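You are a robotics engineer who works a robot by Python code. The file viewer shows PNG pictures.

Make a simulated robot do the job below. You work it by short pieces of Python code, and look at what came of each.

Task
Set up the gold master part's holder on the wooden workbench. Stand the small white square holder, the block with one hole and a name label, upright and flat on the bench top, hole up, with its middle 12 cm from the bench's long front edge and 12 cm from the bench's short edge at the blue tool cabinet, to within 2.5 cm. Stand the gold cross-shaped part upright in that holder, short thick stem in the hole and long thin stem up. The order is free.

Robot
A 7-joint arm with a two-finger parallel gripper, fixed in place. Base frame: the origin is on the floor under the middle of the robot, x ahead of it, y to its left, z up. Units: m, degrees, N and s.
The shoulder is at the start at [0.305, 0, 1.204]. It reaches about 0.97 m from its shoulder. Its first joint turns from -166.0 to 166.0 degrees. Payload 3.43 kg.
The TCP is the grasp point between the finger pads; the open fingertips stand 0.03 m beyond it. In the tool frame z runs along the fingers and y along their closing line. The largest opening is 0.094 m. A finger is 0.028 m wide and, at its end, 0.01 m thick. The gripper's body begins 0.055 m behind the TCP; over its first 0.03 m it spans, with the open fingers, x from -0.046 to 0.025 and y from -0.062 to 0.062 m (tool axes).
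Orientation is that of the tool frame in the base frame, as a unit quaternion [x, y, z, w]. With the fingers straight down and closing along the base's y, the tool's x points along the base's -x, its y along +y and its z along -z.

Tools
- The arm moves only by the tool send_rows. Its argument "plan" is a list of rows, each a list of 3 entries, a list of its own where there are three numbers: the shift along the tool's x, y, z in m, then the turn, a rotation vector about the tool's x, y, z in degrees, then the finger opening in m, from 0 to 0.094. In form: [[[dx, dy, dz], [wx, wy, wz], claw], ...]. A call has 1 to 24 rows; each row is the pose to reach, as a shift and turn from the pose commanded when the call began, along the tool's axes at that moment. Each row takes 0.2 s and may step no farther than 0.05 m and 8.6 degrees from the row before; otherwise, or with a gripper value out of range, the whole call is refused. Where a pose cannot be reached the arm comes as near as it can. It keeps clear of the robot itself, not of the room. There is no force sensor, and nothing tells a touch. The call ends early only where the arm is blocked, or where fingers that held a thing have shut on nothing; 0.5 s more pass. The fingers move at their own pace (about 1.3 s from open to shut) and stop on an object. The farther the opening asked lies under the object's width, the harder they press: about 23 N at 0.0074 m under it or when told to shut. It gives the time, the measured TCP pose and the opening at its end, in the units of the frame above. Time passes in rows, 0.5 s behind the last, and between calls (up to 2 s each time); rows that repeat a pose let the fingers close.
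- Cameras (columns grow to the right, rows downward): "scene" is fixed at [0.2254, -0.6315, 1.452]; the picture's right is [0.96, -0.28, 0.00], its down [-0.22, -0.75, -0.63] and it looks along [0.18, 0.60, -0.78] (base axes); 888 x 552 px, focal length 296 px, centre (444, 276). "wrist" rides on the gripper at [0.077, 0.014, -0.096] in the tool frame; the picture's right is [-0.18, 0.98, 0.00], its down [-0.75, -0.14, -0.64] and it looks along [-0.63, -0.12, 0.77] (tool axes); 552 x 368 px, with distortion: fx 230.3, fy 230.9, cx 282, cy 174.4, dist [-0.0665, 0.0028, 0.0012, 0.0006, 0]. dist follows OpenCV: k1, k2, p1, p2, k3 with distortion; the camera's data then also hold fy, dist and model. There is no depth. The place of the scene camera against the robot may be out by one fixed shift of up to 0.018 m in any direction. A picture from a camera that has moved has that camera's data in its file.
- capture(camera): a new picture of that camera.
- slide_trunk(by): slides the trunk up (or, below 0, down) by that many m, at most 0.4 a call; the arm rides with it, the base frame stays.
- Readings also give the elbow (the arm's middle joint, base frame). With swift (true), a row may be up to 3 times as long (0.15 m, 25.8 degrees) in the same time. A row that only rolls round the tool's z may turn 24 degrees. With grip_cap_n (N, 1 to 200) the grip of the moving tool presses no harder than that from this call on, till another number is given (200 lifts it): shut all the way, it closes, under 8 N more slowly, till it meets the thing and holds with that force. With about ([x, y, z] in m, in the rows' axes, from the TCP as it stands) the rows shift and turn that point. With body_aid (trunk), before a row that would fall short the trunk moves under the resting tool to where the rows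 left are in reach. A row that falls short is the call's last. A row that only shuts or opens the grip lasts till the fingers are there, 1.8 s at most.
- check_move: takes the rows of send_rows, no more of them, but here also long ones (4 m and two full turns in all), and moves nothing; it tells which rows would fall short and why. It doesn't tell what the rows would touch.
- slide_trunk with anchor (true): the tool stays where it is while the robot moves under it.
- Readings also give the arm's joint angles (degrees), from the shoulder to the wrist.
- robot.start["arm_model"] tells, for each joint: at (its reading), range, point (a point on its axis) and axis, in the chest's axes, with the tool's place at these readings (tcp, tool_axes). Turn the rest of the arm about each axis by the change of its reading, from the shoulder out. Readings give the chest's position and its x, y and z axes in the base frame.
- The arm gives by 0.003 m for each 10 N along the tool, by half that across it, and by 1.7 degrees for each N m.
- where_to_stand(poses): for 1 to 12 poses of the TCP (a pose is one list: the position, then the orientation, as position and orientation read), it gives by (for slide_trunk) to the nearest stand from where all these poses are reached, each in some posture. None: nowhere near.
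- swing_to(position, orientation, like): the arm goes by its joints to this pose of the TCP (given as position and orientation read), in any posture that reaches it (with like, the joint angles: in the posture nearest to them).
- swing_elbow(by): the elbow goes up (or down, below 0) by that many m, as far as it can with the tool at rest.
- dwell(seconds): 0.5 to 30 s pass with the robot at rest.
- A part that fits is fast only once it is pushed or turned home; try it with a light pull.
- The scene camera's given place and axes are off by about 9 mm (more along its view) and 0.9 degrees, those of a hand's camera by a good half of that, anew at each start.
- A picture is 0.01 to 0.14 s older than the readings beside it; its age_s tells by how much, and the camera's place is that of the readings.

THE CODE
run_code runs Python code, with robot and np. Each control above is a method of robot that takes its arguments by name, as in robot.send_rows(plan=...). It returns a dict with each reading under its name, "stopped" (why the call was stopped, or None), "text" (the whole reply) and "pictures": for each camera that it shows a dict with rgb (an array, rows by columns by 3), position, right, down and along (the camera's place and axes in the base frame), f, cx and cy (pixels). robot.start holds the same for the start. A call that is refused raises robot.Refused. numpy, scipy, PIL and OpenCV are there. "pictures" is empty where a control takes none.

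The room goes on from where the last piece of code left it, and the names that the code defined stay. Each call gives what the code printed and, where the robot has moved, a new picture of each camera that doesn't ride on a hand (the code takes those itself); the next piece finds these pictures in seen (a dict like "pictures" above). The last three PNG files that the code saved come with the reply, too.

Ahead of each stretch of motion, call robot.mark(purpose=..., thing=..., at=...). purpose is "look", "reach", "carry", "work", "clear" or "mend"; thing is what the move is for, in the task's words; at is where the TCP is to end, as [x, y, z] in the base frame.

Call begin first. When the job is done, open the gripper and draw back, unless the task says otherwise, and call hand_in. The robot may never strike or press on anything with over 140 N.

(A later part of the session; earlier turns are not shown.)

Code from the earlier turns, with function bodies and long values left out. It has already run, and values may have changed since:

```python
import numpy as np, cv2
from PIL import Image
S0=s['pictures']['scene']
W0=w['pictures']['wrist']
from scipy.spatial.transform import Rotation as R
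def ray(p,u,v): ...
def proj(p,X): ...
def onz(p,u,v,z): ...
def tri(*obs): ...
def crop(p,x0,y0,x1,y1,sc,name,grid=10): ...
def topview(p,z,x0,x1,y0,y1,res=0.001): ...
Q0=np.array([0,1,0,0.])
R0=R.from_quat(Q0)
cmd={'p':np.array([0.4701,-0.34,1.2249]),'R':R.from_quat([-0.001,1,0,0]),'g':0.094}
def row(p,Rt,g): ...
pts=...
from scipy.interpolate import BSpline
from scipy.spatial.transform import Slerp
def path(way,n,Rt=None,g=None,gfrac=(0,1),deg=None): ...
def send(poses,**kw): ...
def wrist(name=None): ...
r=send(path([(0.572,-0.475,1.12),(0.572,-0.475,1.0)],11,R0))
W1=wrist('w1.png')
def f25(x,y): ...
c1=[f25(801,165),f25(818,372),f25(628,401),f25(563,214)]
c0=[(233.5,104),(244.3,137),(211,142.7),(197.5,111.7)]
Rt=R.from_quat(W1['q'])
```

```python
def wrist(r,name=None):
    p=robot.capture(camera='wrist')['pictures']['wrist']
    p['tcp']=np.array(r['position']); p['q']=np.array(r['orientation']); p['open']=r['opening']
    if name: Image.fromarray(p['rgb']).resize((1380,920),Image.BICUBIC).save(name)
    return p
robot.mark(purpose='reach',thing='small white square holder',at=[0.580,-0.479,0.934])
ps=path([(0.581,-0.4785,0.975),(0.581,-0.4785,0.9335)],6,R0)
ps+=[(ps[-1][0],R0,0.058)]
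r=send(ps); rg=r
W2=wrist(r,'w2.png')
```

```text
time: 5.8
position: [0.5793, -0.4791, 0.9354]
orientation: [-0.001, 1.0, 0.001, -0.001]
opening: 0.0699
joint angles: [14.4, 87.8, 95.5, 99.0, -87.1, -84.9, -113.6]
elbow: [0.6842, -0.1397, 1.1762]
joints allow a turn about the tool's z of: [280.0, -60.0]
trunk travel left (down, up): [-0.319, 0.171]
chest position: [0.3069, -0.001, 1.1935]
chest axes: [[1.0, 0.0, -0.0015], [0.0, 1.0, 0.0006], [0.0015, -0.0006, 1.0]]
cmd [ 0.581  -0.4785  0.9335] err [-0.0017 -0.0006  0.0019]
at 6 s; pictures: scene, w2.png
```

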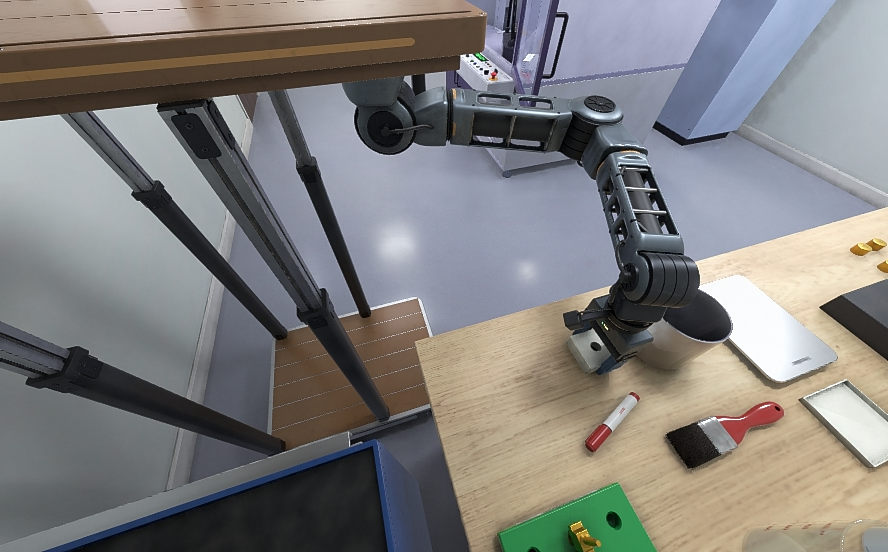

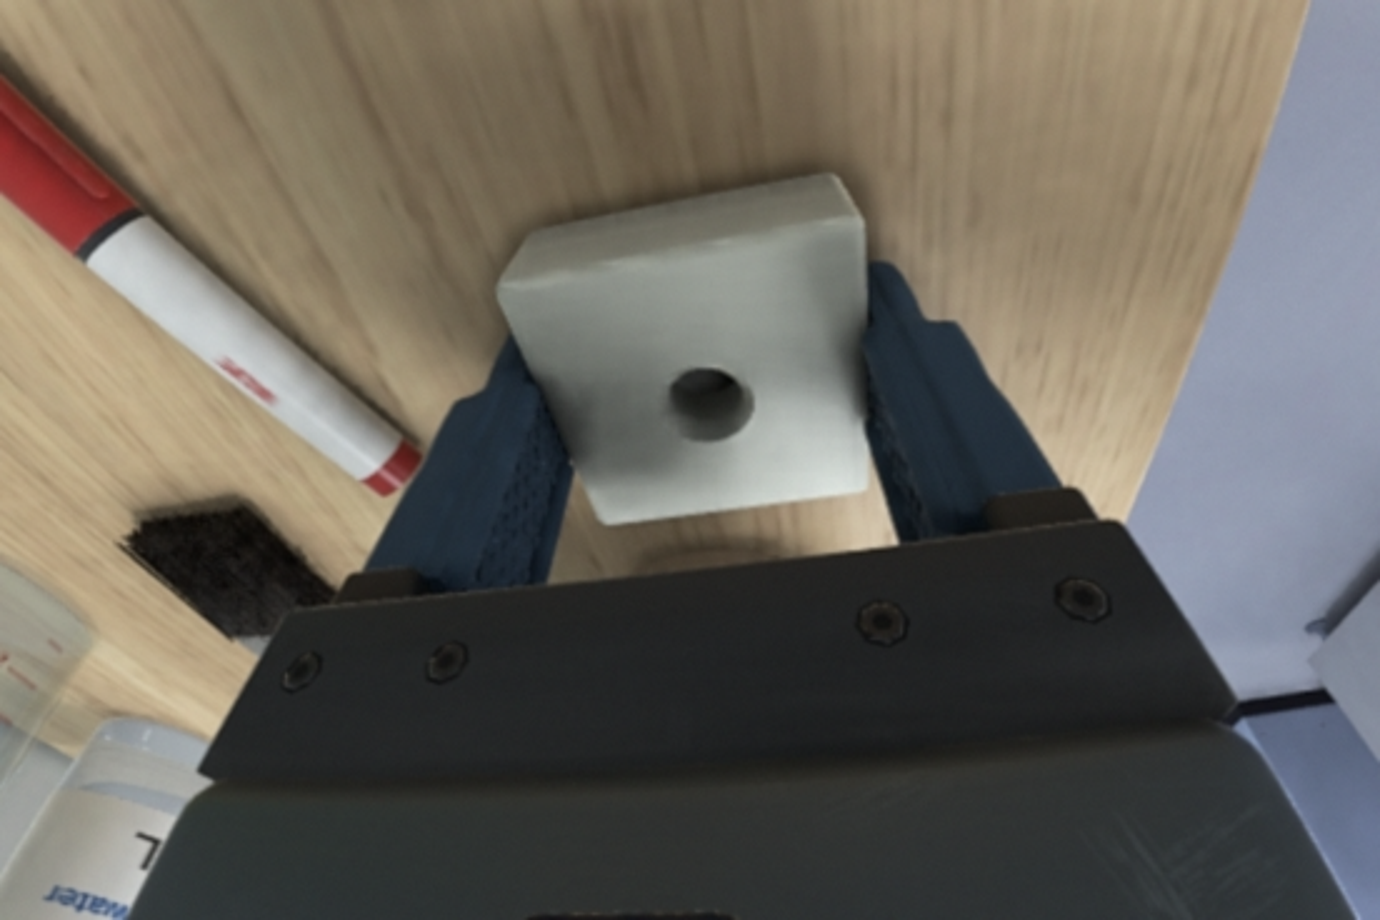

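```python
S2=seen['scene']
from scipy.optimize import least_squares
def adj(p,d):
    q=dict(p); M=np.stack([p['right'],p['down'],p['along']],1)
    q['position']=p['position']+M@d[:3]; M2=M@R.from_rotvec(d[3:]).as_matrix()
    q['right'],q['down'],q['along']=M2.T; return q
c2=[f25(864,212),f25(869,490),f25(603,527),f25(496,290)]
cs=[(570,336),(599,326.5),(621.8,357.5),(590.7,368.7)]
for z in (0.925,0.93): print([onz(W2,*c,z) for c in c2], onz(W2,*f25(711,404),z))
fing={(1,1):(361.7,102.5),(1,-1):(200.5,131),(-1,1):(360.5,143.5),(-1,-1):(216.5,165.5)}
def res(x):
    dw,ds=x[:6],x[6:12]; hx,hy,zb,h,hw,yaw,ex,ey,eyaw,ft=x[12:22]; P=x[22:].reshape(-1,3)
    w0,w1,w2,s0=adj(W0,dw),adj(W1,dw),adj(W2,dw),adj(S0,ds)
    C=np.array([[-1,1,0],[1,1,0],[1,-1,0],[-1,-1,0]])*hw/2
    C=R.from_euler('z',yaw).apply(C)+[hx,hy,zb+h]; H=np.array([hx,hy,zb+h])
    o=[]
    for cam,c,hh in ((w0,c0,(221.4,124.7)),(w1,c1,f25(702,299)),(w2,c2,f25(711,404)),(s0,cs,(595.5,346.3))):
        o+=list((proj(cam,C)-np.array(c)).ravel()/0.7); o+=list((proj(cam,H)[0]-hh)/0.5)
    B=C-[0,0,h]
    o+=list((proj(w1,B[[0,3]])-[f25(788,141),f25(581,183)]).ravel()/0.7)
    o+=list((proj(w2,B[[0,3]])-[f25(835,171),f25(530,231)]).ravel()/0.7)
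    o+=list((proj(s0,B[[0,3]])-[(565,343),(585,373.5)]).ravel()/1)
    for (sx,sy),uv in fing.items():
        o+=list((proj(w1,W1['tcp']+R.from_quat(W1['q']).apply([sx*0.0137,sy*0.047,ft]))[0]-uv)/0.8)
    T=lambda v: W0['tcp']+R.from_quat(W0['q']).apply(v)
    o+=list((proj(s0,T([[0.014,0.047,ft],[-0.014,0.047,ft]]))-[(520.5,182.5),(537,180)]).ravel()/1)
    o+=list((proj(s0,T([[0.014,-0.056,ft],[-0.014,-0.056,ft]]))-[(557,228),(576,224)]).ravel()/1)
    obs=[[(s0,(598,543)),(w0,(19.5,63.5))],[(s0,(613.5,520)),(w0,(80.5,84))],[(s0,(618,484)),(w0,(107.5,97))],[(w0,(113,93)),(w1,f25(75,122)),(s0,(616,481.5))]]
    for X,ob in zip(P,obs):
        for cam,uv in ob: o+=list((proj(cam,X)[0]-uv)/1)
    n=np.array([-np.sin(eyaw),np.cos(eyaw),0]); t=np.array([np.cos(eyaw),np.sin(eyaw),0]); E=np.array([ex,ey,zb])
    for cam,uv,sg in ((s0,(415.5,341.5),.002),(s0,(887,208),.005),(w0,(272,0),.002),(w0,(311,222),.003),(w1,f25(1114,2),.001),(w1,f25(1055,340),.001),(w2,f25(1309,2),.001),(w2,f25(1130,520),.001)):
        o.append((onz(cam,*uv,zb)-E)@n/sg)
    for cam,uv,sg in ((s0,(415.5,341.5),.002),(s0,(470,551),.002)):
        o.append((onz(cam,*uv,zb)-E)@t/sg)
    o+=list(dw[:3]/[.003,.003,.006])+list(dw[3:]/np.radians(.4))+list(ds[:3]/[.009,.009,.012])+list(ds[3:]/np.radians(.7))+[(hw-0.0703)/0.0005,(ft-0.03)/0.002]
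    return np.array(o)
x0=np.r_[np.zeros(12),0.578,-0.479,0.9,0.03,0.07,0,0.247,-0.348,0,0.03,0.386,-0.706,1.0,0.447,-0.704,0.92,0.481,-0.67,0.92,0.481,-0.67,0.9]
sol=least_squares(res,x0,x_scale=0.001); x=sol.x
sd=np.sqrt(np.diag(np.linalg.inv(sol.jac.T@sol.jac)))
print('rms',np.sqrt(np.mean(sol.fun**2)),np.abs(sol.fun).max())
print('wrist',x[:3],np.degrees(x[3:6]),'scene',x[6:9],np.degrees(x[9:12]))
for nme,a,b in zip('hx hy zb h hw yaw ex ey eyaw ft'.split(),x[12:22],sd[12:22]): print(nme,round(a,4),round(b,4))
print(x[22:].reshape(-1,3)); DW,DS=x[:6].copy(),x[6:12].copy()
```

```text
[array([ 0.5427, -0.4425,  0.925 ]), array([ 0.6159, -0.4422,  0.925 ]), array([ 0.6167, -0.5151,  0.925 ]), array([ 0.5445, -0.5153,  0.925 ])] [ 0.5807 -0.478   0.925 ]
[array([ 0.5408, -0.4435,  0.93  ]), array([ 0.6106, -0.4433,  0.93  ]), array([ 0.6113, -0.5127,  0.93  ]), array([ 0.5426, -0.513 ,  0.93  ])] [ 0.577  -0.4774  0.93  ]
rms 0.9125061546125884 3.1227879899760183
wrist [ 0.001  -0.0001  0.0085] [-0.5993  0.0245  0.2539] scene [ 0.001  -0.0037 -0.0059] [0.0985 0.6028 0.8755]
hx 0.5831 0.0006
hy -0.4782 0.0003
zb 0.8948 0.0021
h 0.0292 0.0006
hw 0.0697 0.0003
yaw 0.0046 0.0043
ex 0.2506 0.002
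ey -0.3458 0.0017
eyaw 0.0005 0.0043
ft 0.0292 0.0018
[[ 0.3929 -0.7126  0.9854]
 [ 0.4559 -0.7113  0.908 ]
 [ 0.4908 -0.6777  0.9055]
 [ 0.4891 -0.6735  0.8968]]
at 6 s; pictures: none, as the robot has not moved
```

```python
robot.mark(purpose='carry',thing='small white square holder',at=[0.367,-0.466,0.934])
p0=cmd['p'].copy(); tgt=np.array([0.3680,-0.4655,0.9328])
ps=path([p0+[0,0,0.04],p0+[-0.03,0,0.055],tgt+[0.02,0,0.055],tgt+[0,0,0.04],tgt],15,R0)
r=send(ps); rp=r
W3=wrist(r,'w3.png')
```

```text
time: 9.3
position: [0.3673, -0.4652, 0.9346]
orientation: [-0.001, 1.0, 0.001, -0.001]
opening: 0.0699
joint angles: [29.2, 87.4, 96.7, 115.7, -84.8, -85.1, -145.3]
elbow: [0.6371, -0.228, 1.1781]
joints allow a turn about the tool's z of: [310.0, -30.0]
trunk travel left (down, up): [-0.311, 0.179]
chest position: [0.3074, -0.0015, 1.1987]
chest axes: [[1.0, -0.0001, -0.0014], [0.0001, 1.0, 0.0007], [0.0014, -0.0007, 1.0]]
cmd [ 0.368  -0.4655  0.9328] err [-0.0007  0.0003  0.0018]
at 9 s; pictures: scene, w3.png
```

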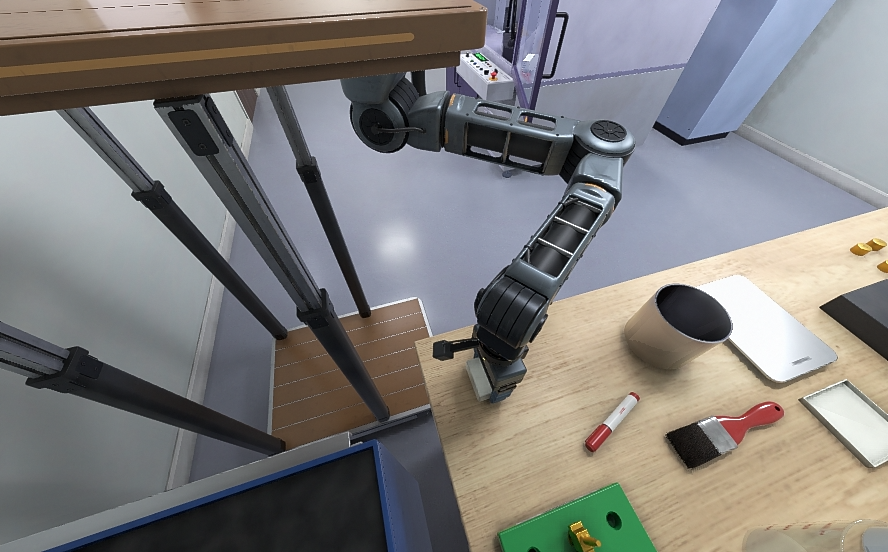

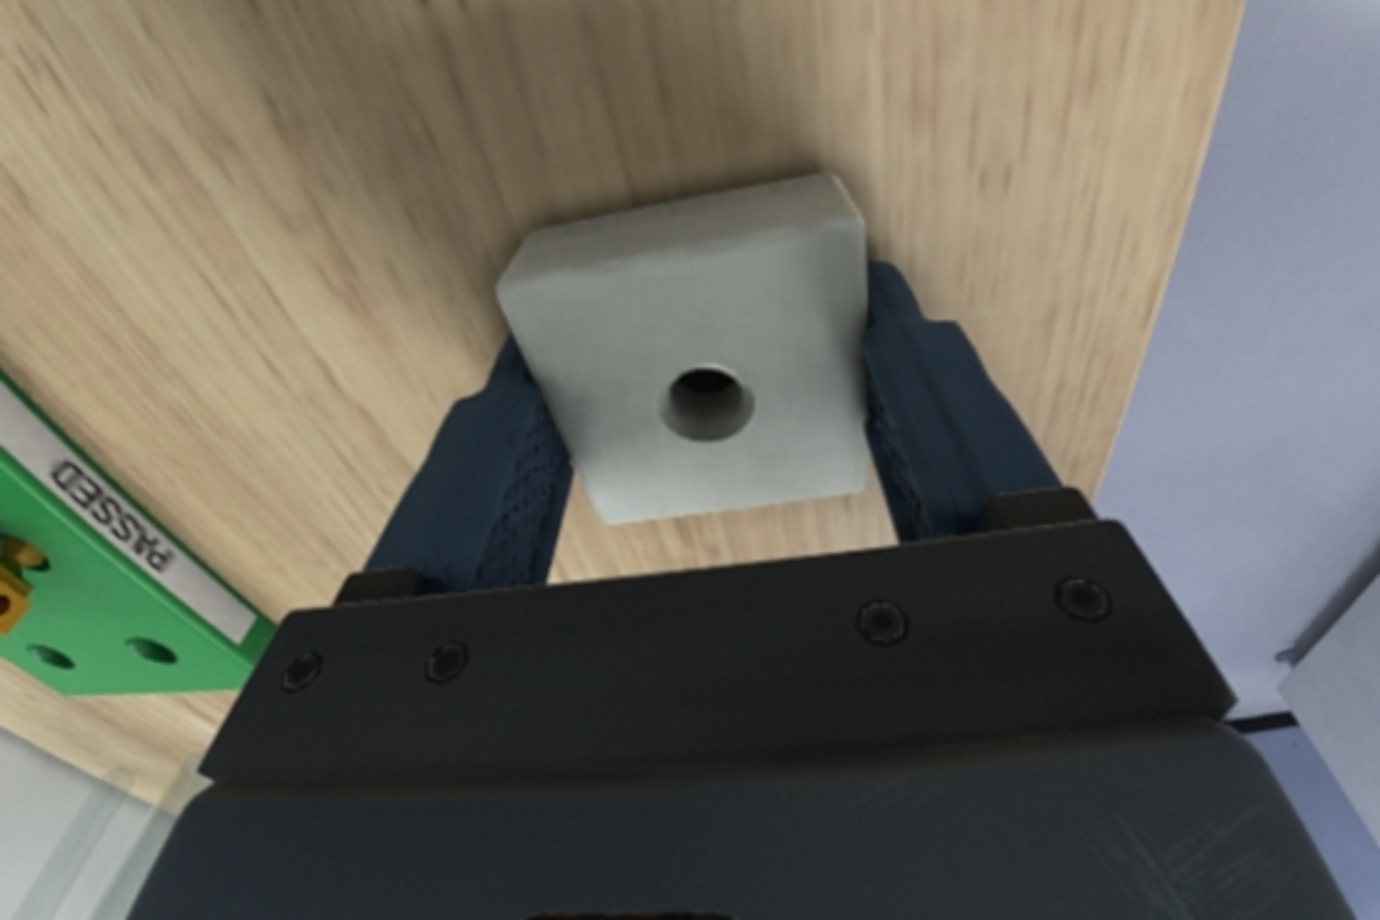

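```python
robot.mark(purpose='clear',thing='small white square holder',at=[0.368,-0.468,0.99])
p0=cmd['p'].copy()
ps=[(p0,R0,0.086)]
up=path([p0+[0,0,0.04],p0+[0,-0.003,0.057]],4,R0)
ps+=[(p,Rr,0.086) for p,Rr,g in up]
r=send(ps); W4=wrist(r,'w4.png')
robot.mark(purpose='reach',thing='gold cross-shaped part',at=[0.393,-0.711,0.99])
p0=cmd['p'].copy()
r=send(path([p0+[0,-0.02,0.06],(0.388,-0.66,1.075),(0.393,-0.711,1.055)],11,R0,g=0.04,gfrac=(0.1,0.8)))
W5=wrist(r,'w5.png')
```

```text
time: 11.2
position: [0.366, -0.4691, 0.9927]
orientation: [0.0, 1.0, 0.001, -0.003]
opening: 0.0857
joint angles: [29.5, 91.8, 91.1, 115.7, -91.3, -88.2, -145.1]
elbow: [0.6367, -0.2305, 1.2093]
joints allow a turn about the tool's z of: [310.0, -30.0]
trunk travel left (down, up): [-0.311, 0.179]
chest position: [0.3064, -0.0003, 1.1971]
chest axes: [[1.0, 0.0, -0.0014], [0.0, 1.0, 0.0007], [0.0014, -0.0007, 1.0]]
cmd [ 0.368  -0.4685  0.9898] err [-0.002  -0.0006  0.0029]
time: 13.9
position: [0.3905, -0.7129, 1.0576]
orientation: [0.0, 1.0, 0.0, 0.0]
opening: 0.0405
joint angles: [59.0, 95.2, 87.9, 51.4, -92.6, -94.7, -110.6]
elbow: [0.4798, -0.3647, 1.2346]
joints allow a turn about the tool's z of: [280.0, -60.0]
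trunk travel left (down, up): [-0.311, 0.179]
chest position: [0.3065, -0.0014, 1.1946]
chest axes: [[1.0, -0.0001, -0.0013], [0.0001, 1.0, 0.0011], [0.0013, -0.0011, 1.0]]
cmd [ 0.393 -0.711  1.055] err [-0.0025 -0.0019  0.0026]
at 14 s; pictures: scene, w4.png, w5.png
```

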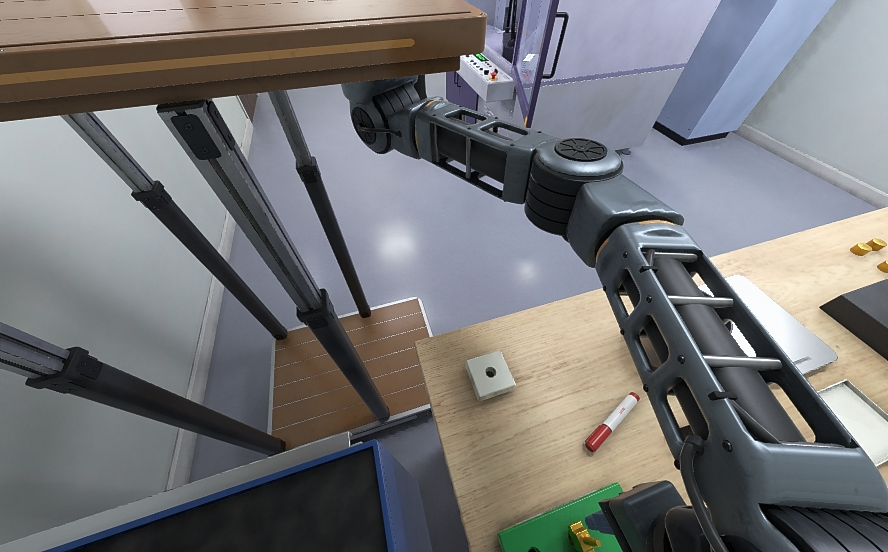

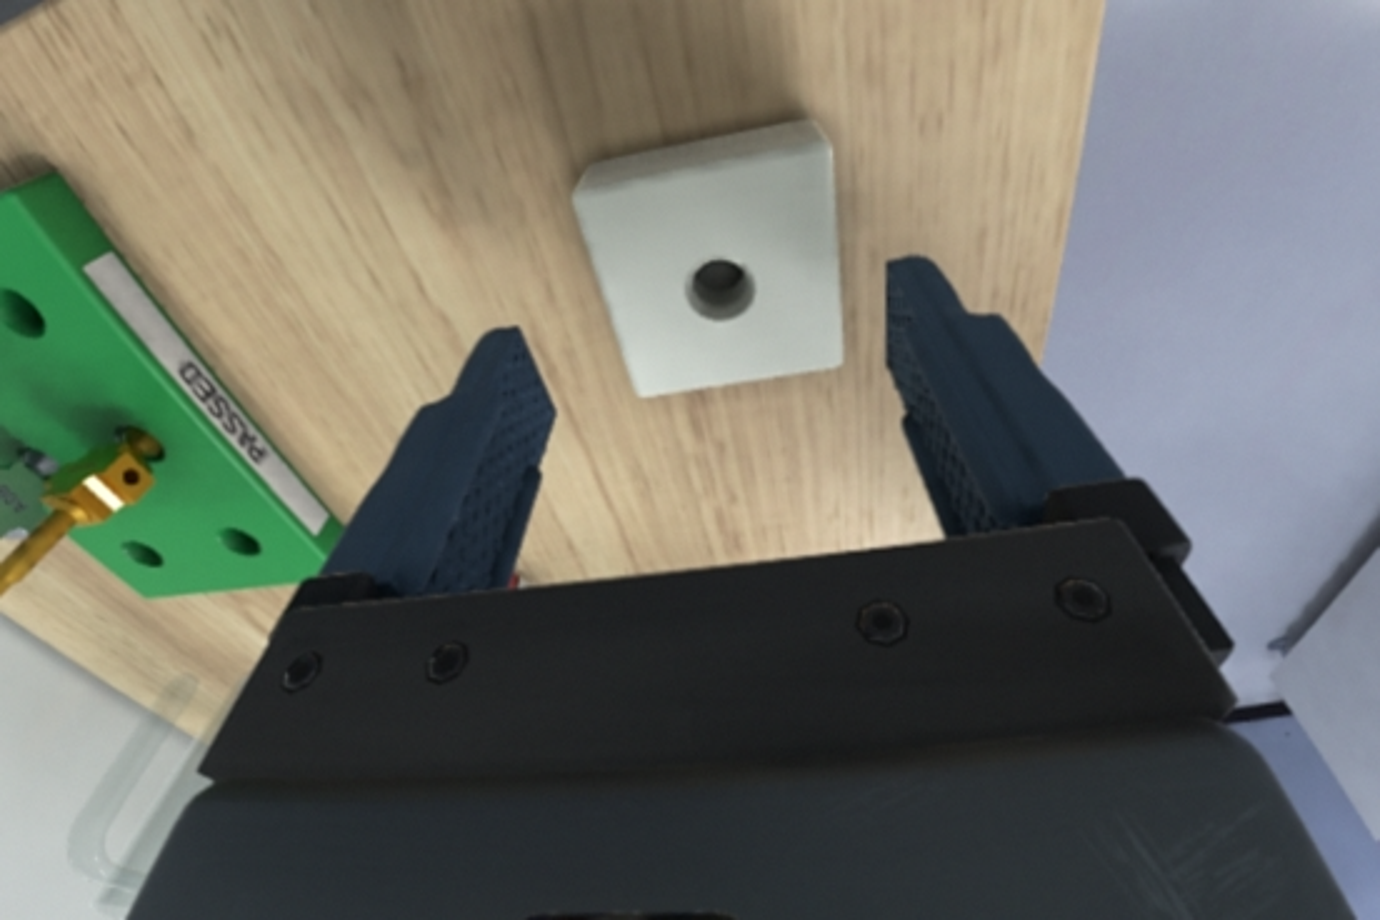

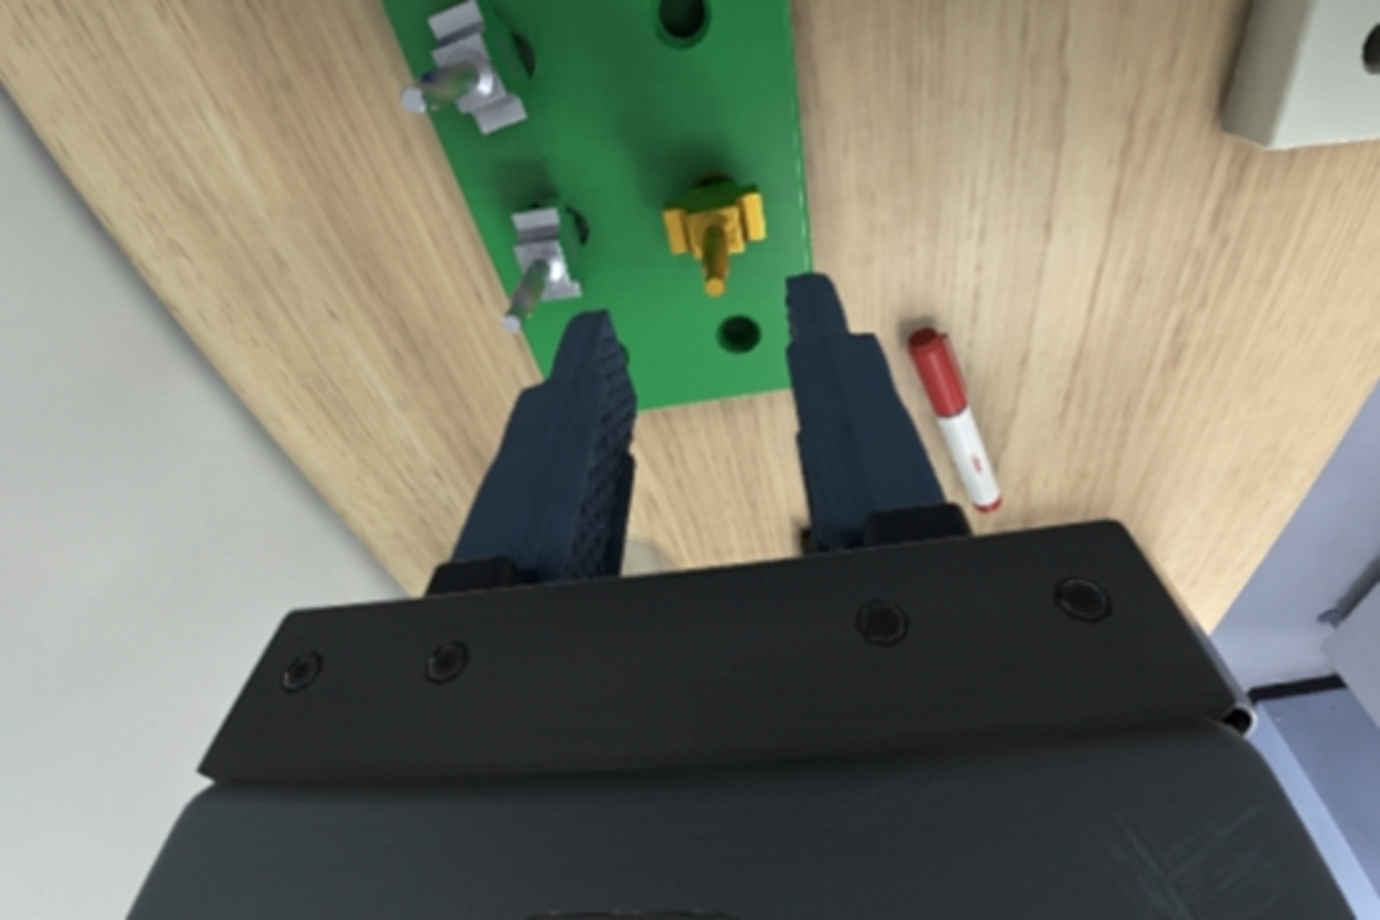

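```python
S5=seen['scene']
crop(W5,245,55,335,150,11,'a.png')
crop(W4,0,155,110,250,11,'b.png')
crop(S5,455,340,530,410,12,'c.png')
```

```text
at 14 s; pictures: a.png, b.png, c.png
```

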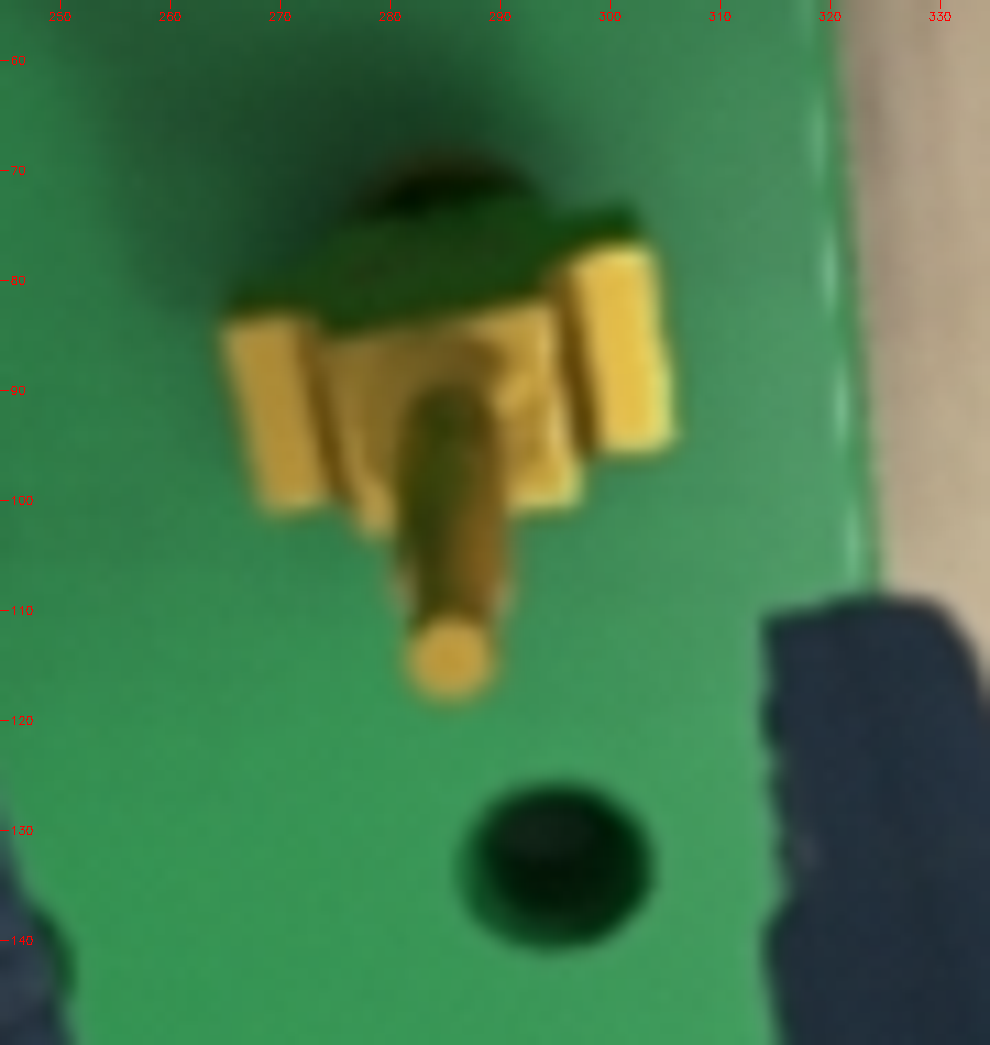

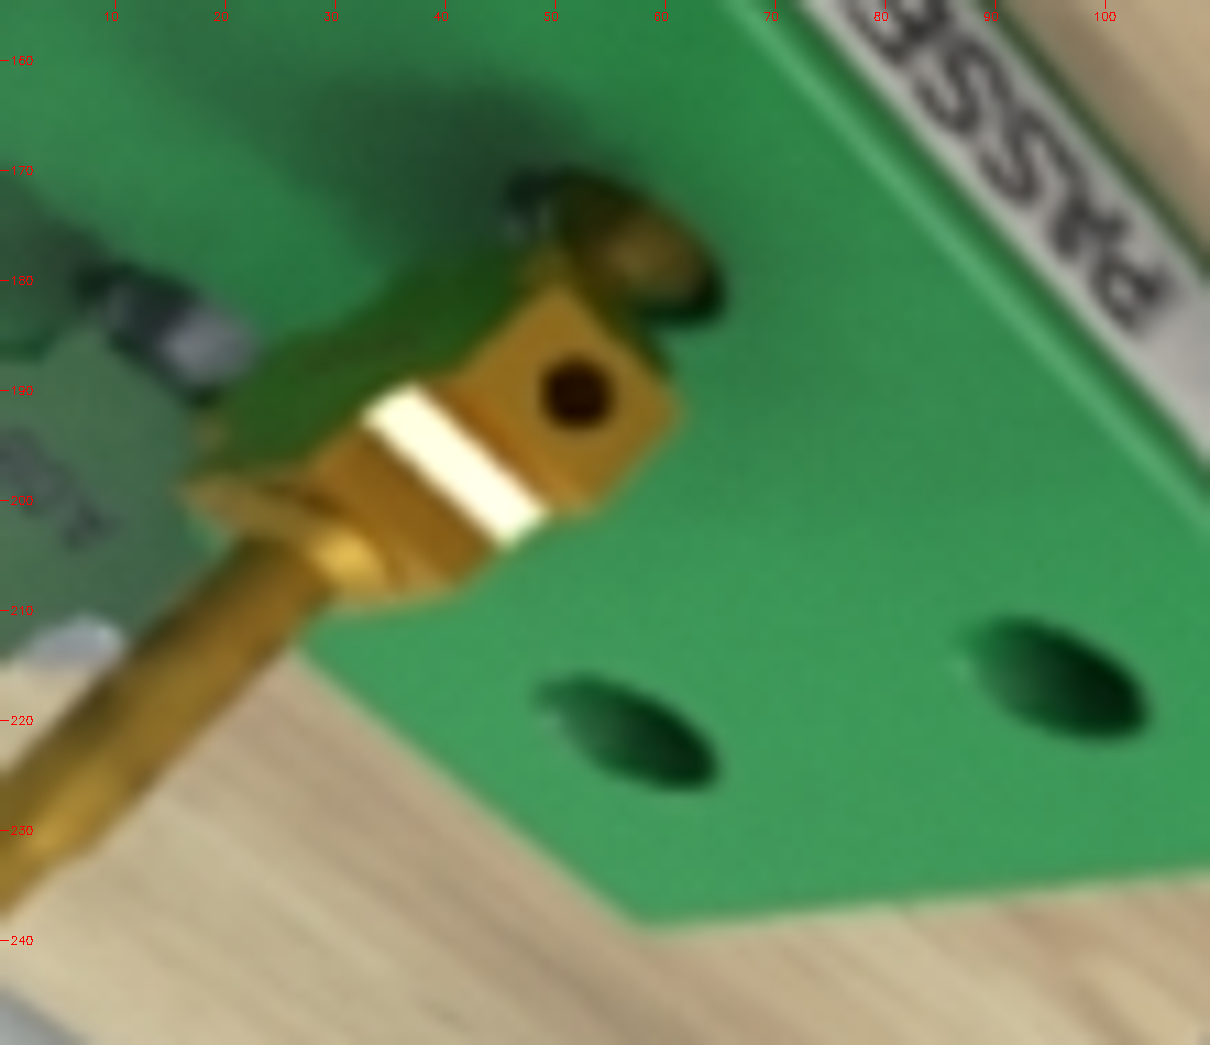

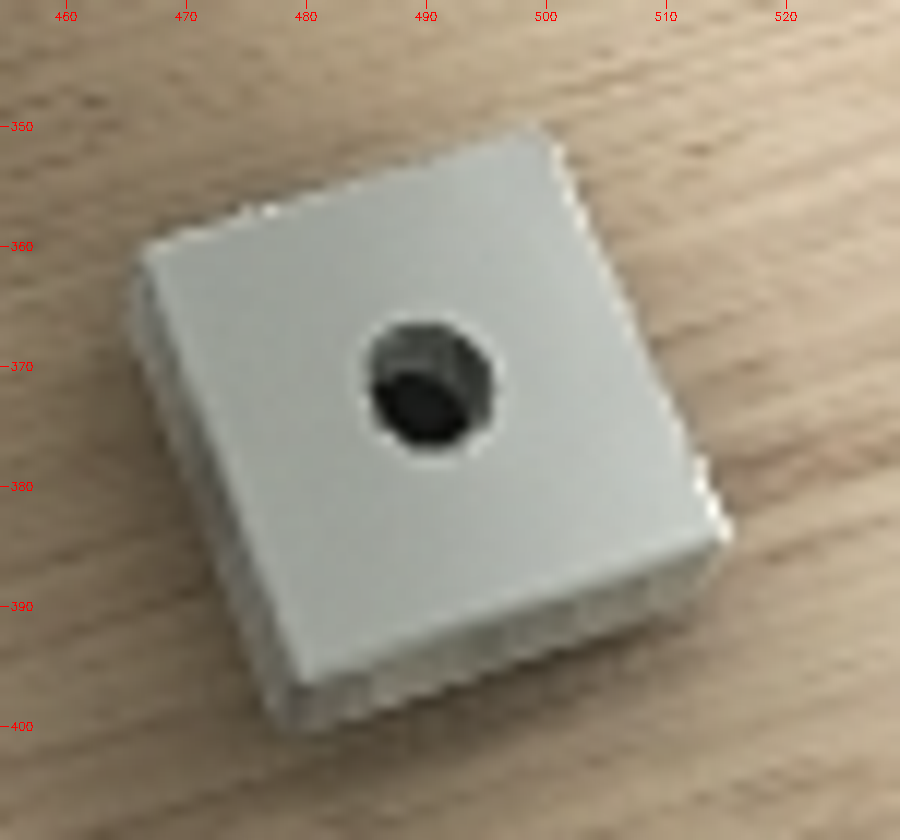

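```python
w0,w3,w4,w5=[adj(w,DW) for w in (W0,W3,W4,W5)]; s0=adj(S0,DS)
print('tip',tri((w0,19.5,63.5),(w5,285.5,114.5)),tri((s0,598,543),(w5,285.5,114.5)))
print('green hole',tri((w0,80.5,84),(w5,295,133.3),(w4,95.5,216.3)))
print('stem base',tri((w4,26,204),(w5,285.5,92.5)))
print('top corner near',tri((w4,27.5,197),(w5,295,82)))
print('top corner far',tri((w4,40.5,209),(w5,297.5,100)))
print('top corner near -y',tri((w4,16,198.5),(w5,274,86)))
print('arm top near',tri((w4,41,189),(w5,303.5,76.5)))
print('arm top far',tri((w4,54,201.5),(w5,306,94.5)))
print('arm hole',tri((w4,52,190.5),(w0,55,49.5)))
def ony(p,u,v,y):
    o,d=ray(p,u,v); return o+d*(y-o[1])/d[1]
print('hole at gold',ony(w4,55.5,177,-0.709), 'stem', ony(w4,4,230,-0.709), ony(w4,25.5,208,-0.709))
print('stem edges',ony(w4,10,215.5,-0.709),ony(w4,18,223,-0.709))
print('holder',onz(w4,*f25(720,290),0.924),onz(w3,*f25(707,403),0.924),onz(s0,490.3,371.7,0.924))
```

```text
tip (array([ 0.3948, -0.7095,  0.9898]), [0.0015, 0.0015]) (array([ 0.3796, -0.7069,  1.0232]), [0.0009, 0.0009])
green hole (array([ 0.4565, -0.7084,  0.9138]), [0.0019, 0.0017, 0.0008])
stem base (array([ 0.393 , -0.7093,  0.9529]), [0.0007, 0.0007])
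top corner near (array([ 0.386 , -0.6998,  0.9523]), [0.0005, 0.0005])
top corner far (array([ 0.4017, -0.7001,  0.9526]), [0.0007, 0.0007])
top corner near -y (array([ 0.3866, -0.718 ,  0.9506]), [0.0006, 0.0006])
arm top near (array([ 0.3859, -0.6919,  0.9434]), [0.0003, 0.0003])
arm top far (array([ 0.4021, -0.6918,  0.9438]), [0.0004, 0.0004])
arm hole (array([ 0.3926, -0.6881,  0.9387]), [0.0009, 0.0009])
hole at gold [ 0.3934 -0.709   0.9142] stem [ 0.3942 -0.709   0.9806] [ 0.3944 -0.709   0.9558]
stem edges [ 0.3895 -0.709   0.9688] [ 0.3987 -0.709   0.9696]
holder [ 0.3718 -0.4639  0.924 ] [ 0.3734 -0.4638  0.924 ] [ 0.3683 -0.4626  0.924 ]
at 14 s; pictures: none, as the robot has not moved
```

```python
def M(p): return np.stack([p['right'],p['down'],p['along']],1)
Ws=[W0,W1,W2,W3,W4,W5]
for w in Ws: print(M(w).T@(w['tcp']-w['position']))
TC=np.mean([M(w).T@(w['tcp']-w['position']) for w in Ws],0)
def now(name=None):
    p=robot.capture(camera='wrist')['pictures']['wrist']; p['tcp']=p['position']+M(p)@TC
    if name: Image.fromarray(p['rgb']).resize((1380,920),Image.BICUBIC).save(name)
    return p
W5b=now(); print(W5b['tcp'],W5['tcp'],W5b['along'],W5['along'])
print('grey tip',onz(w5,*f25(512,323),0.99),'grey arm corners',onz(w5,*f25(558,207),0.9435),onz(w5,*f25(581,295),0.9435))
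print('gold arm corners',[onz(w5,*q,0.9435) for q in [(303.5,76.5),(306,94.5),(268.5,101.7),(264.7,84)]])
crop(W5b,245,55,335,150,11,'a.png')
```

```text
[ 0.0017 -0.0012  0.1235]
[ 0.0011 -0.0025  0.1253]
[-0.0001 -0.0017  0.1236]
[-0.0012 -0.0038  0.1236]
[-0.0007 -0.0013  0.122 ]
[-0.0001 -0.0033  0.1241]
[ 0.391  -0.7127  1.0586] [ 0.3905 -0.7129  1.0576] [ 0.6304 -0.1202 -0.7668] [ 0.6304 -0.1202 -0.7668]
grey tip [ 0.3959 -0.7743  0.99  ] grey arm corners [ 0.3776 -0.7623  0.9435] [ 0.4119 -0.7651  0.9435]
gold arm corners [array([ 0.3862, -0.6918,  0.9435]), array([ 0.4026, -0.6917,  0.9435]), array([ 0.4029, -0.7267,  0.9435]), array([ 0.3862, -0.7264,  0.9435])]
at 14 s; pictures: a.png
```

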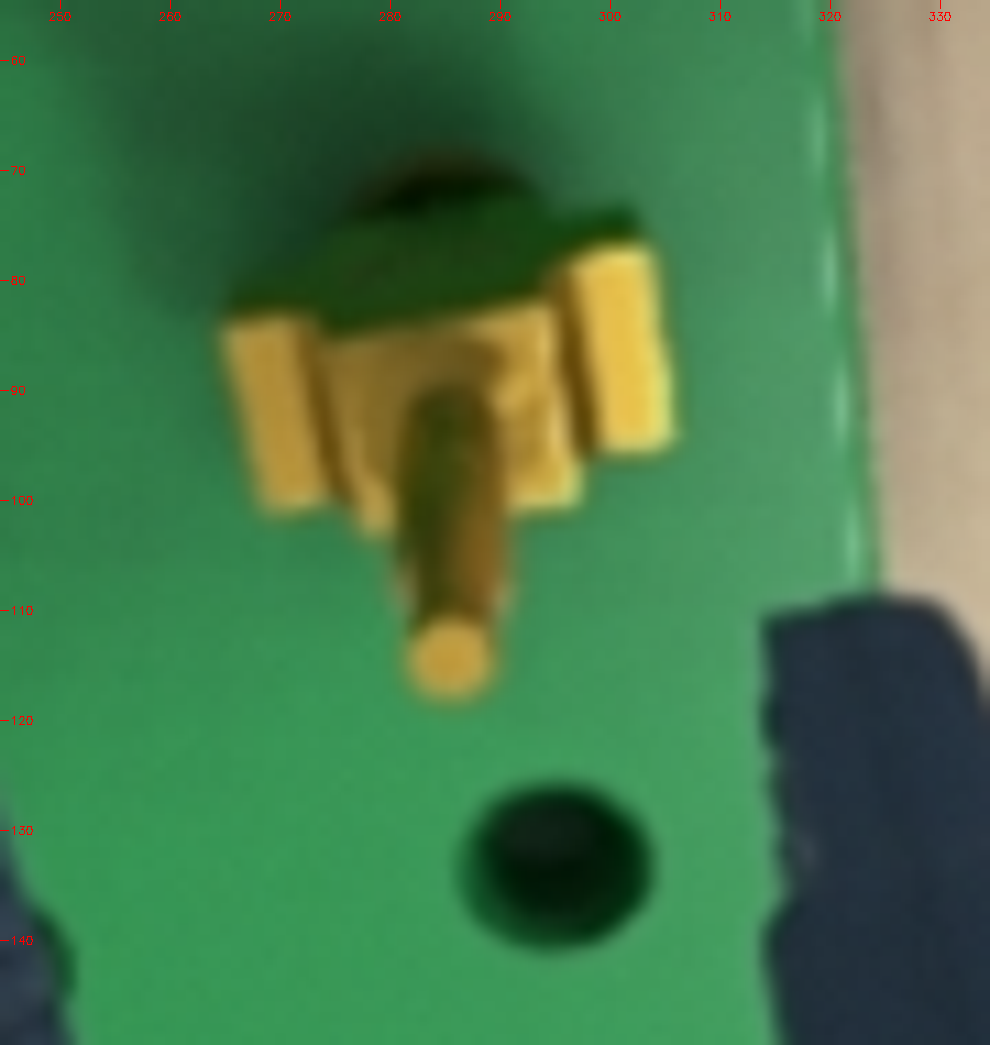

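```python
cm=[np.array(c) for c in [(0.4701,-0.34,1.2249),(0.572,-0.475,1.0),(0.581,-0.4785,0.9335),(0.368,-0.4655,0.9328),(0.368,-0.4685,0.9898),(0.393,-0.711,1.055)]]
for w,c in zip(Ws,cm): w['cmd']=c; print(w['tcp']-c,w['position']-c,(R.from_matrix(M(W1)).inv()*R.from_matrix(M(w))).as_rotvec(degrees=True))
OFF=np.mean([w['tcp']-w['cmd'] for w in Ws[1:]],0); CO=np.mean([w['position']-w['cmd'] for w in Ws[1:]],0)
MM=R.from_matrix([M(w) for w in Ws]).mean().as_matrix()
def nom(w,e=np.zeros(6)):
    q=dict(w); Re=R.from_rotvec(e[3:]).as_matrix(); q['position']=w['cmd']+OFF+e[:3]+Re@(CO-OFF); q['right'],q['down'],q['along']=(Re@MM).T; return q
c4=[f25(833,145),f25(844,367),f25(640,399),f25(571,196)]
cs5=[(466.5,360),(500,349.5),(515.5,384),(480,396.5)]
def res2(x):
    dw,ds=x[:6],x[6:12]; hx,hy,zb,h,hw,yaw,ex,ey,eyaw,ft,kx,ky,kyaw,gx,gy,gz,gw,gt=x[12:30]; E6=x[30:66].reshape(6,6); P=x[66:].reshape(-1,3)
    w0,w1,w2,w3,w4,w5=[adj(nom(w,e),dw) for w,e in zip(Ws,E6)]; s0=adj(S0,ds)
    U=np.array([[-1,1,0],[1,1,0],[1,-1,0],[-1,-1,0]])
    C=R.from_euler('z',yaw).apply(U*hw/2)+[hx,hy,zb+h]; H=np.array([hx,hy,zb+h])
    C2=R.from_euler('z',kyaw).apply(U*hw/2)+[kx,ky,zb+h]; H2=np.array([kx,ky,zb+h])
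    o=[]
    for cam,c,hh,CC,HH in ((w0,c0,(221.2,124.7),C,H),(w1,c1,(280.2,119.2),C,H),(w2,c2,f25(707,403),C,H),(s0,cs,(595.7,346.3),C,H),(w3,c2,f25(707,403),C2,H2),(w4,c4,f25(720,290),C2,H2),(s0,cs5,(490.3,371.7),C2,H2)):
        o+=list((proj(cam,CC)-np.array(c)).ravel()/0.7); o+=list((proj(cam,HH)[0]-hh)/0.5)
    B=C-[0,0,h]
    o+=list((proj(w1,B[[0,3]])-[f25(788,141),f25(581,183)]).ravel()/0.7)
    o+=list((proj(w2,B[[0,3]])-[f25(835,171),f25(530,231)]).ravel()/0.7)
    wn=adj(nom(W1),dw)
    for (sx,sy),uv in fing.items():
        o+=list((proj(wn,W1['cmd']+OFF+R0.apply([sx*0.0137,sy*0.047,ft]))[0]-uv)/0.8)
    o+=list((proj(wn,W1['cmd']+OFF+R0.apply([[0.0137,0.02025,ft],[0.0137,-0.02025,ft]]))-[(314,110.7),f25(609,310)]).ravel()/0.8)
    G=U*[gt/2,gw/2,0]+[gx,gy,gz]
    o+=list((proj(w5,G)-[(303.5,76.5),(306,94.5),(268.5,101.7),(264.7,84)]).ravel()/0.5)
    o+=list((proj(w4,G[:2])-[(41,189),(54,201.5)]).ravel()/0.8)
    obs=[[(s0,(598,543)),(w0,(19.5,63.5)),(w5,(285.5,114.5))],[(s0,(613.5,520)),(w0,(80,84)),(w5,(295,133.3)),(w4,(95,216.3))],[(s0,(618,484)),(w0,(107.5,97))],[(w0,(113,93)),(w1,f25(75,122)),(s0,(616,481.5))],[(w0,(55,112.5)),(w4,(58,239.3))],[(w4,(27.5,197)),(w5,(295,82))]]
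    for X,ob in zip(P,obs):
        for cam,uv in ob: o+=list((proj(cam,X)[0]-uv)/0.8)
    n=np.array([-np.sin(eyaw),np.cos(eyaw),0]); t=np.array([np.cos(eyaw),np.sin(eyaw),0]); E=np.array([ex,ey,zb])
    for cam,uv,sg in ((s0,(415.5,341.5),.002),(s0,(887,208),.005),(w0,(272,0),.002),(w0,(311,222),.003),(w1,f25(1114,2),.001),(w1,f25(1055,340),.001),(w2,f25(1309,2),.001),(w2,f25(1130,520),.001),(w3,f25(1245,2),.001),(w3,f25(1096,497),.001),(w4,f25(1105,2),.001),(w4,f25(1043,360),.001)):
        o.append((onz(cam,*uv,zb)-E)@n/sg)
    for cam,uv,sg in ((s0,(415.5,341.5),.002),(s0,(470,551),.002),(w4,f25(30,16),.002)):
        o.append((onz(cam,*uv,zb)-E)@t/sg)
    o+=list(dw[:3]/[.003,.003,.006])+list(dw[3:]/np.radians(.4))+list(ds[:3]/[.009,.009,.012])+list(ds[3:]/np.radians(.7))+[(hw-0.0700)/0.0005,(ft-0.03)/0.001]
    sg=np.array([[.002]*3+[.003]*3]+[[.0005]*3+[.002]*3]*5)
    o+=list((E6/sg).ravel())
    return np.array(o)
x0=np.r_[x[:22],0.372,-0.464,0,0.394,-0.709,0.9435,0.035,0.016,np.zeros(36),x[22:],0.49,-0.81,0.914,0.386,-0.7,0.952]
sol=least_squares(res2,x0,x_scale=0.001); y=sol.x
sd=np.sqrt(np.diag(np.linalg.inv(sol.jac.T@sol.jac)))
print('rms',np.sqrt(np.mean(sol.fun**2)),np.abs(sol.fun).max(),'OFF',OFF)
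print('wrist',y[:3],np.degrees(y[3:6]),'scene',y[6:9],np.degrees(y[9:12]))
for nme,a,b in zip('hx hy zb h hw yaw ex ey eyaw ft kx ky kyaw gx gy gz gw gt'.split(),y[12:30],sd[12:30]): print(nme,round(a,4),round(b,4))
print(y[30:66].reshape(6,6)); print(y[66:].reshape(-1,3)); DW,DS=y[:6].copy(),y[6:12].copy()
```

```text
[0. 0. 0.] [-0.0774  0.0127  0.0954] [-0.1236  0.1021 -0.0166]
[-0.0015 -0.0007  0.0013] [-0.0787  0.0128  0.0991] [0. 0. 0.]
[-0.0017 -0.0006  0.0019] [-0.0782  0.0136  0.098 ] [0.0353 0.1764 0.1083]
[-0.0007  0.0003  0.0018] [-0.0753  0.0155  0.0992] [0.0609 0.0666 0.013 ]
[-0.002  -0.0006  0.0029] [-0.0774  0.0142  0.0977] [0.1907 0.1024 0.0181]
[-0.0025 -0.0019  0.0026] [-0.0783  0.0127  0.0999] [-0.0918 -0.0419 -0.0817]
rms 0.6536436199453386 3.119762804601578 OFF [-0.0017 -0.0007  0.0021]
wrist [-0.0004  0.0003  0.0077] [-0.1943  0.0333 -0.0536] scene [ 0.0073  0.0049 -0.0027] [0.5864 0.2202 0.6491]
hx 0.5818 0.0006
hy -0.4794 0.0004
zb 0.8958 0.0015
h 0.0293 0.0007
hw 0.0693 0.0003
yaw 0.0095 0.0038
ex 0.2528 0.0014
ey -0.3498 0.0011
eyaw 0.0068 0.0031
ft 0.0298 0.001
kx 0.3698 0.0006
ky -0.4658 0.0004
kyaw 0.0101 0.004
gx 0.3916 0.0007
gy -0.7089 0.0006
gz 0.9467 0.0015
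gw 0.0341 0.0005
gt 0.0161 0.0004
[[ 0.0014 -0.0006  0.0002 -0.0007 -0.0016  0.0003]
 [ 0.0002 -0.0002  0.0002 -0.0017  0.0001  0.0015]
 [-0.0004  0.0001 -0.0004  0.0008  0.0005 -0.0006]
 [ 0.0006  0.0006  0.0002  0.0009 -0.     -0.0006]
 [-0.0007 -0.0002 -0.0001  0.0001  0.0004  0.0003]
 [ 0.0001 -0.0002  0.     -0.0001 -0.0003 -0.0002]]
[[ 0.3923 -0.7101  0.9946]
 [ 0.4533 -0.7086  0.918 ]
 [ 0.4882 -0.6759  0.9135]
 [ 0.4894 -0.6728  0.8999]
 [ 0.4902 -0.8068  0.9153]
 [ 0.3838 -0.6997  0.9555]]
at 14 s; pictures: none, as the robot has not moved
```

```python
robot.mark(purpose='reach',thing='gold cross-shaped part',at=[0.392,-0.709,0.959])
G=np.array([0.394,-0.7084,0.9565])
ps=path([G+[0,0,0.06],G],7,R0,g=0.048,gfrac=(0,0.28))
ps+=[(G,R0,0.022)]
r=send(ps); W6=wrist(r,'w6.png'); W6['cmd']=cmd['p'].copy()
crop(W6,230,90,340,235,7,'a.png')
```

```text
time: 16.3
position: [0.3922, -0.7088, 0.9581]
orientation: [0.0, 1.0, 0.001, -0.001]
opening: 0.0332
joint angles: [57.9, 88.6, 92.6, 53.5, -90.4, -87.0, -111.5]
elbow: [0.4852, -0.3643, 1.1831]
joints allow a turn about the tool's z of: [280.0, -60.0]
trunk travel left (down, up): [-0.311, 0.179]
chest position: [0.3065, -0.0013, 1.1944]
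chest axes: [[1.0, 0.0, -0.0013], [0.0, 1.0, 0.0011], [0.0013, -0.0011, 1.0]]
cmd [ 0.394  -0.7084  0.9565] err [-0.0018 -0.0004  0.0016]
at 16 s; pictures: scene, w6.png, a.png
```

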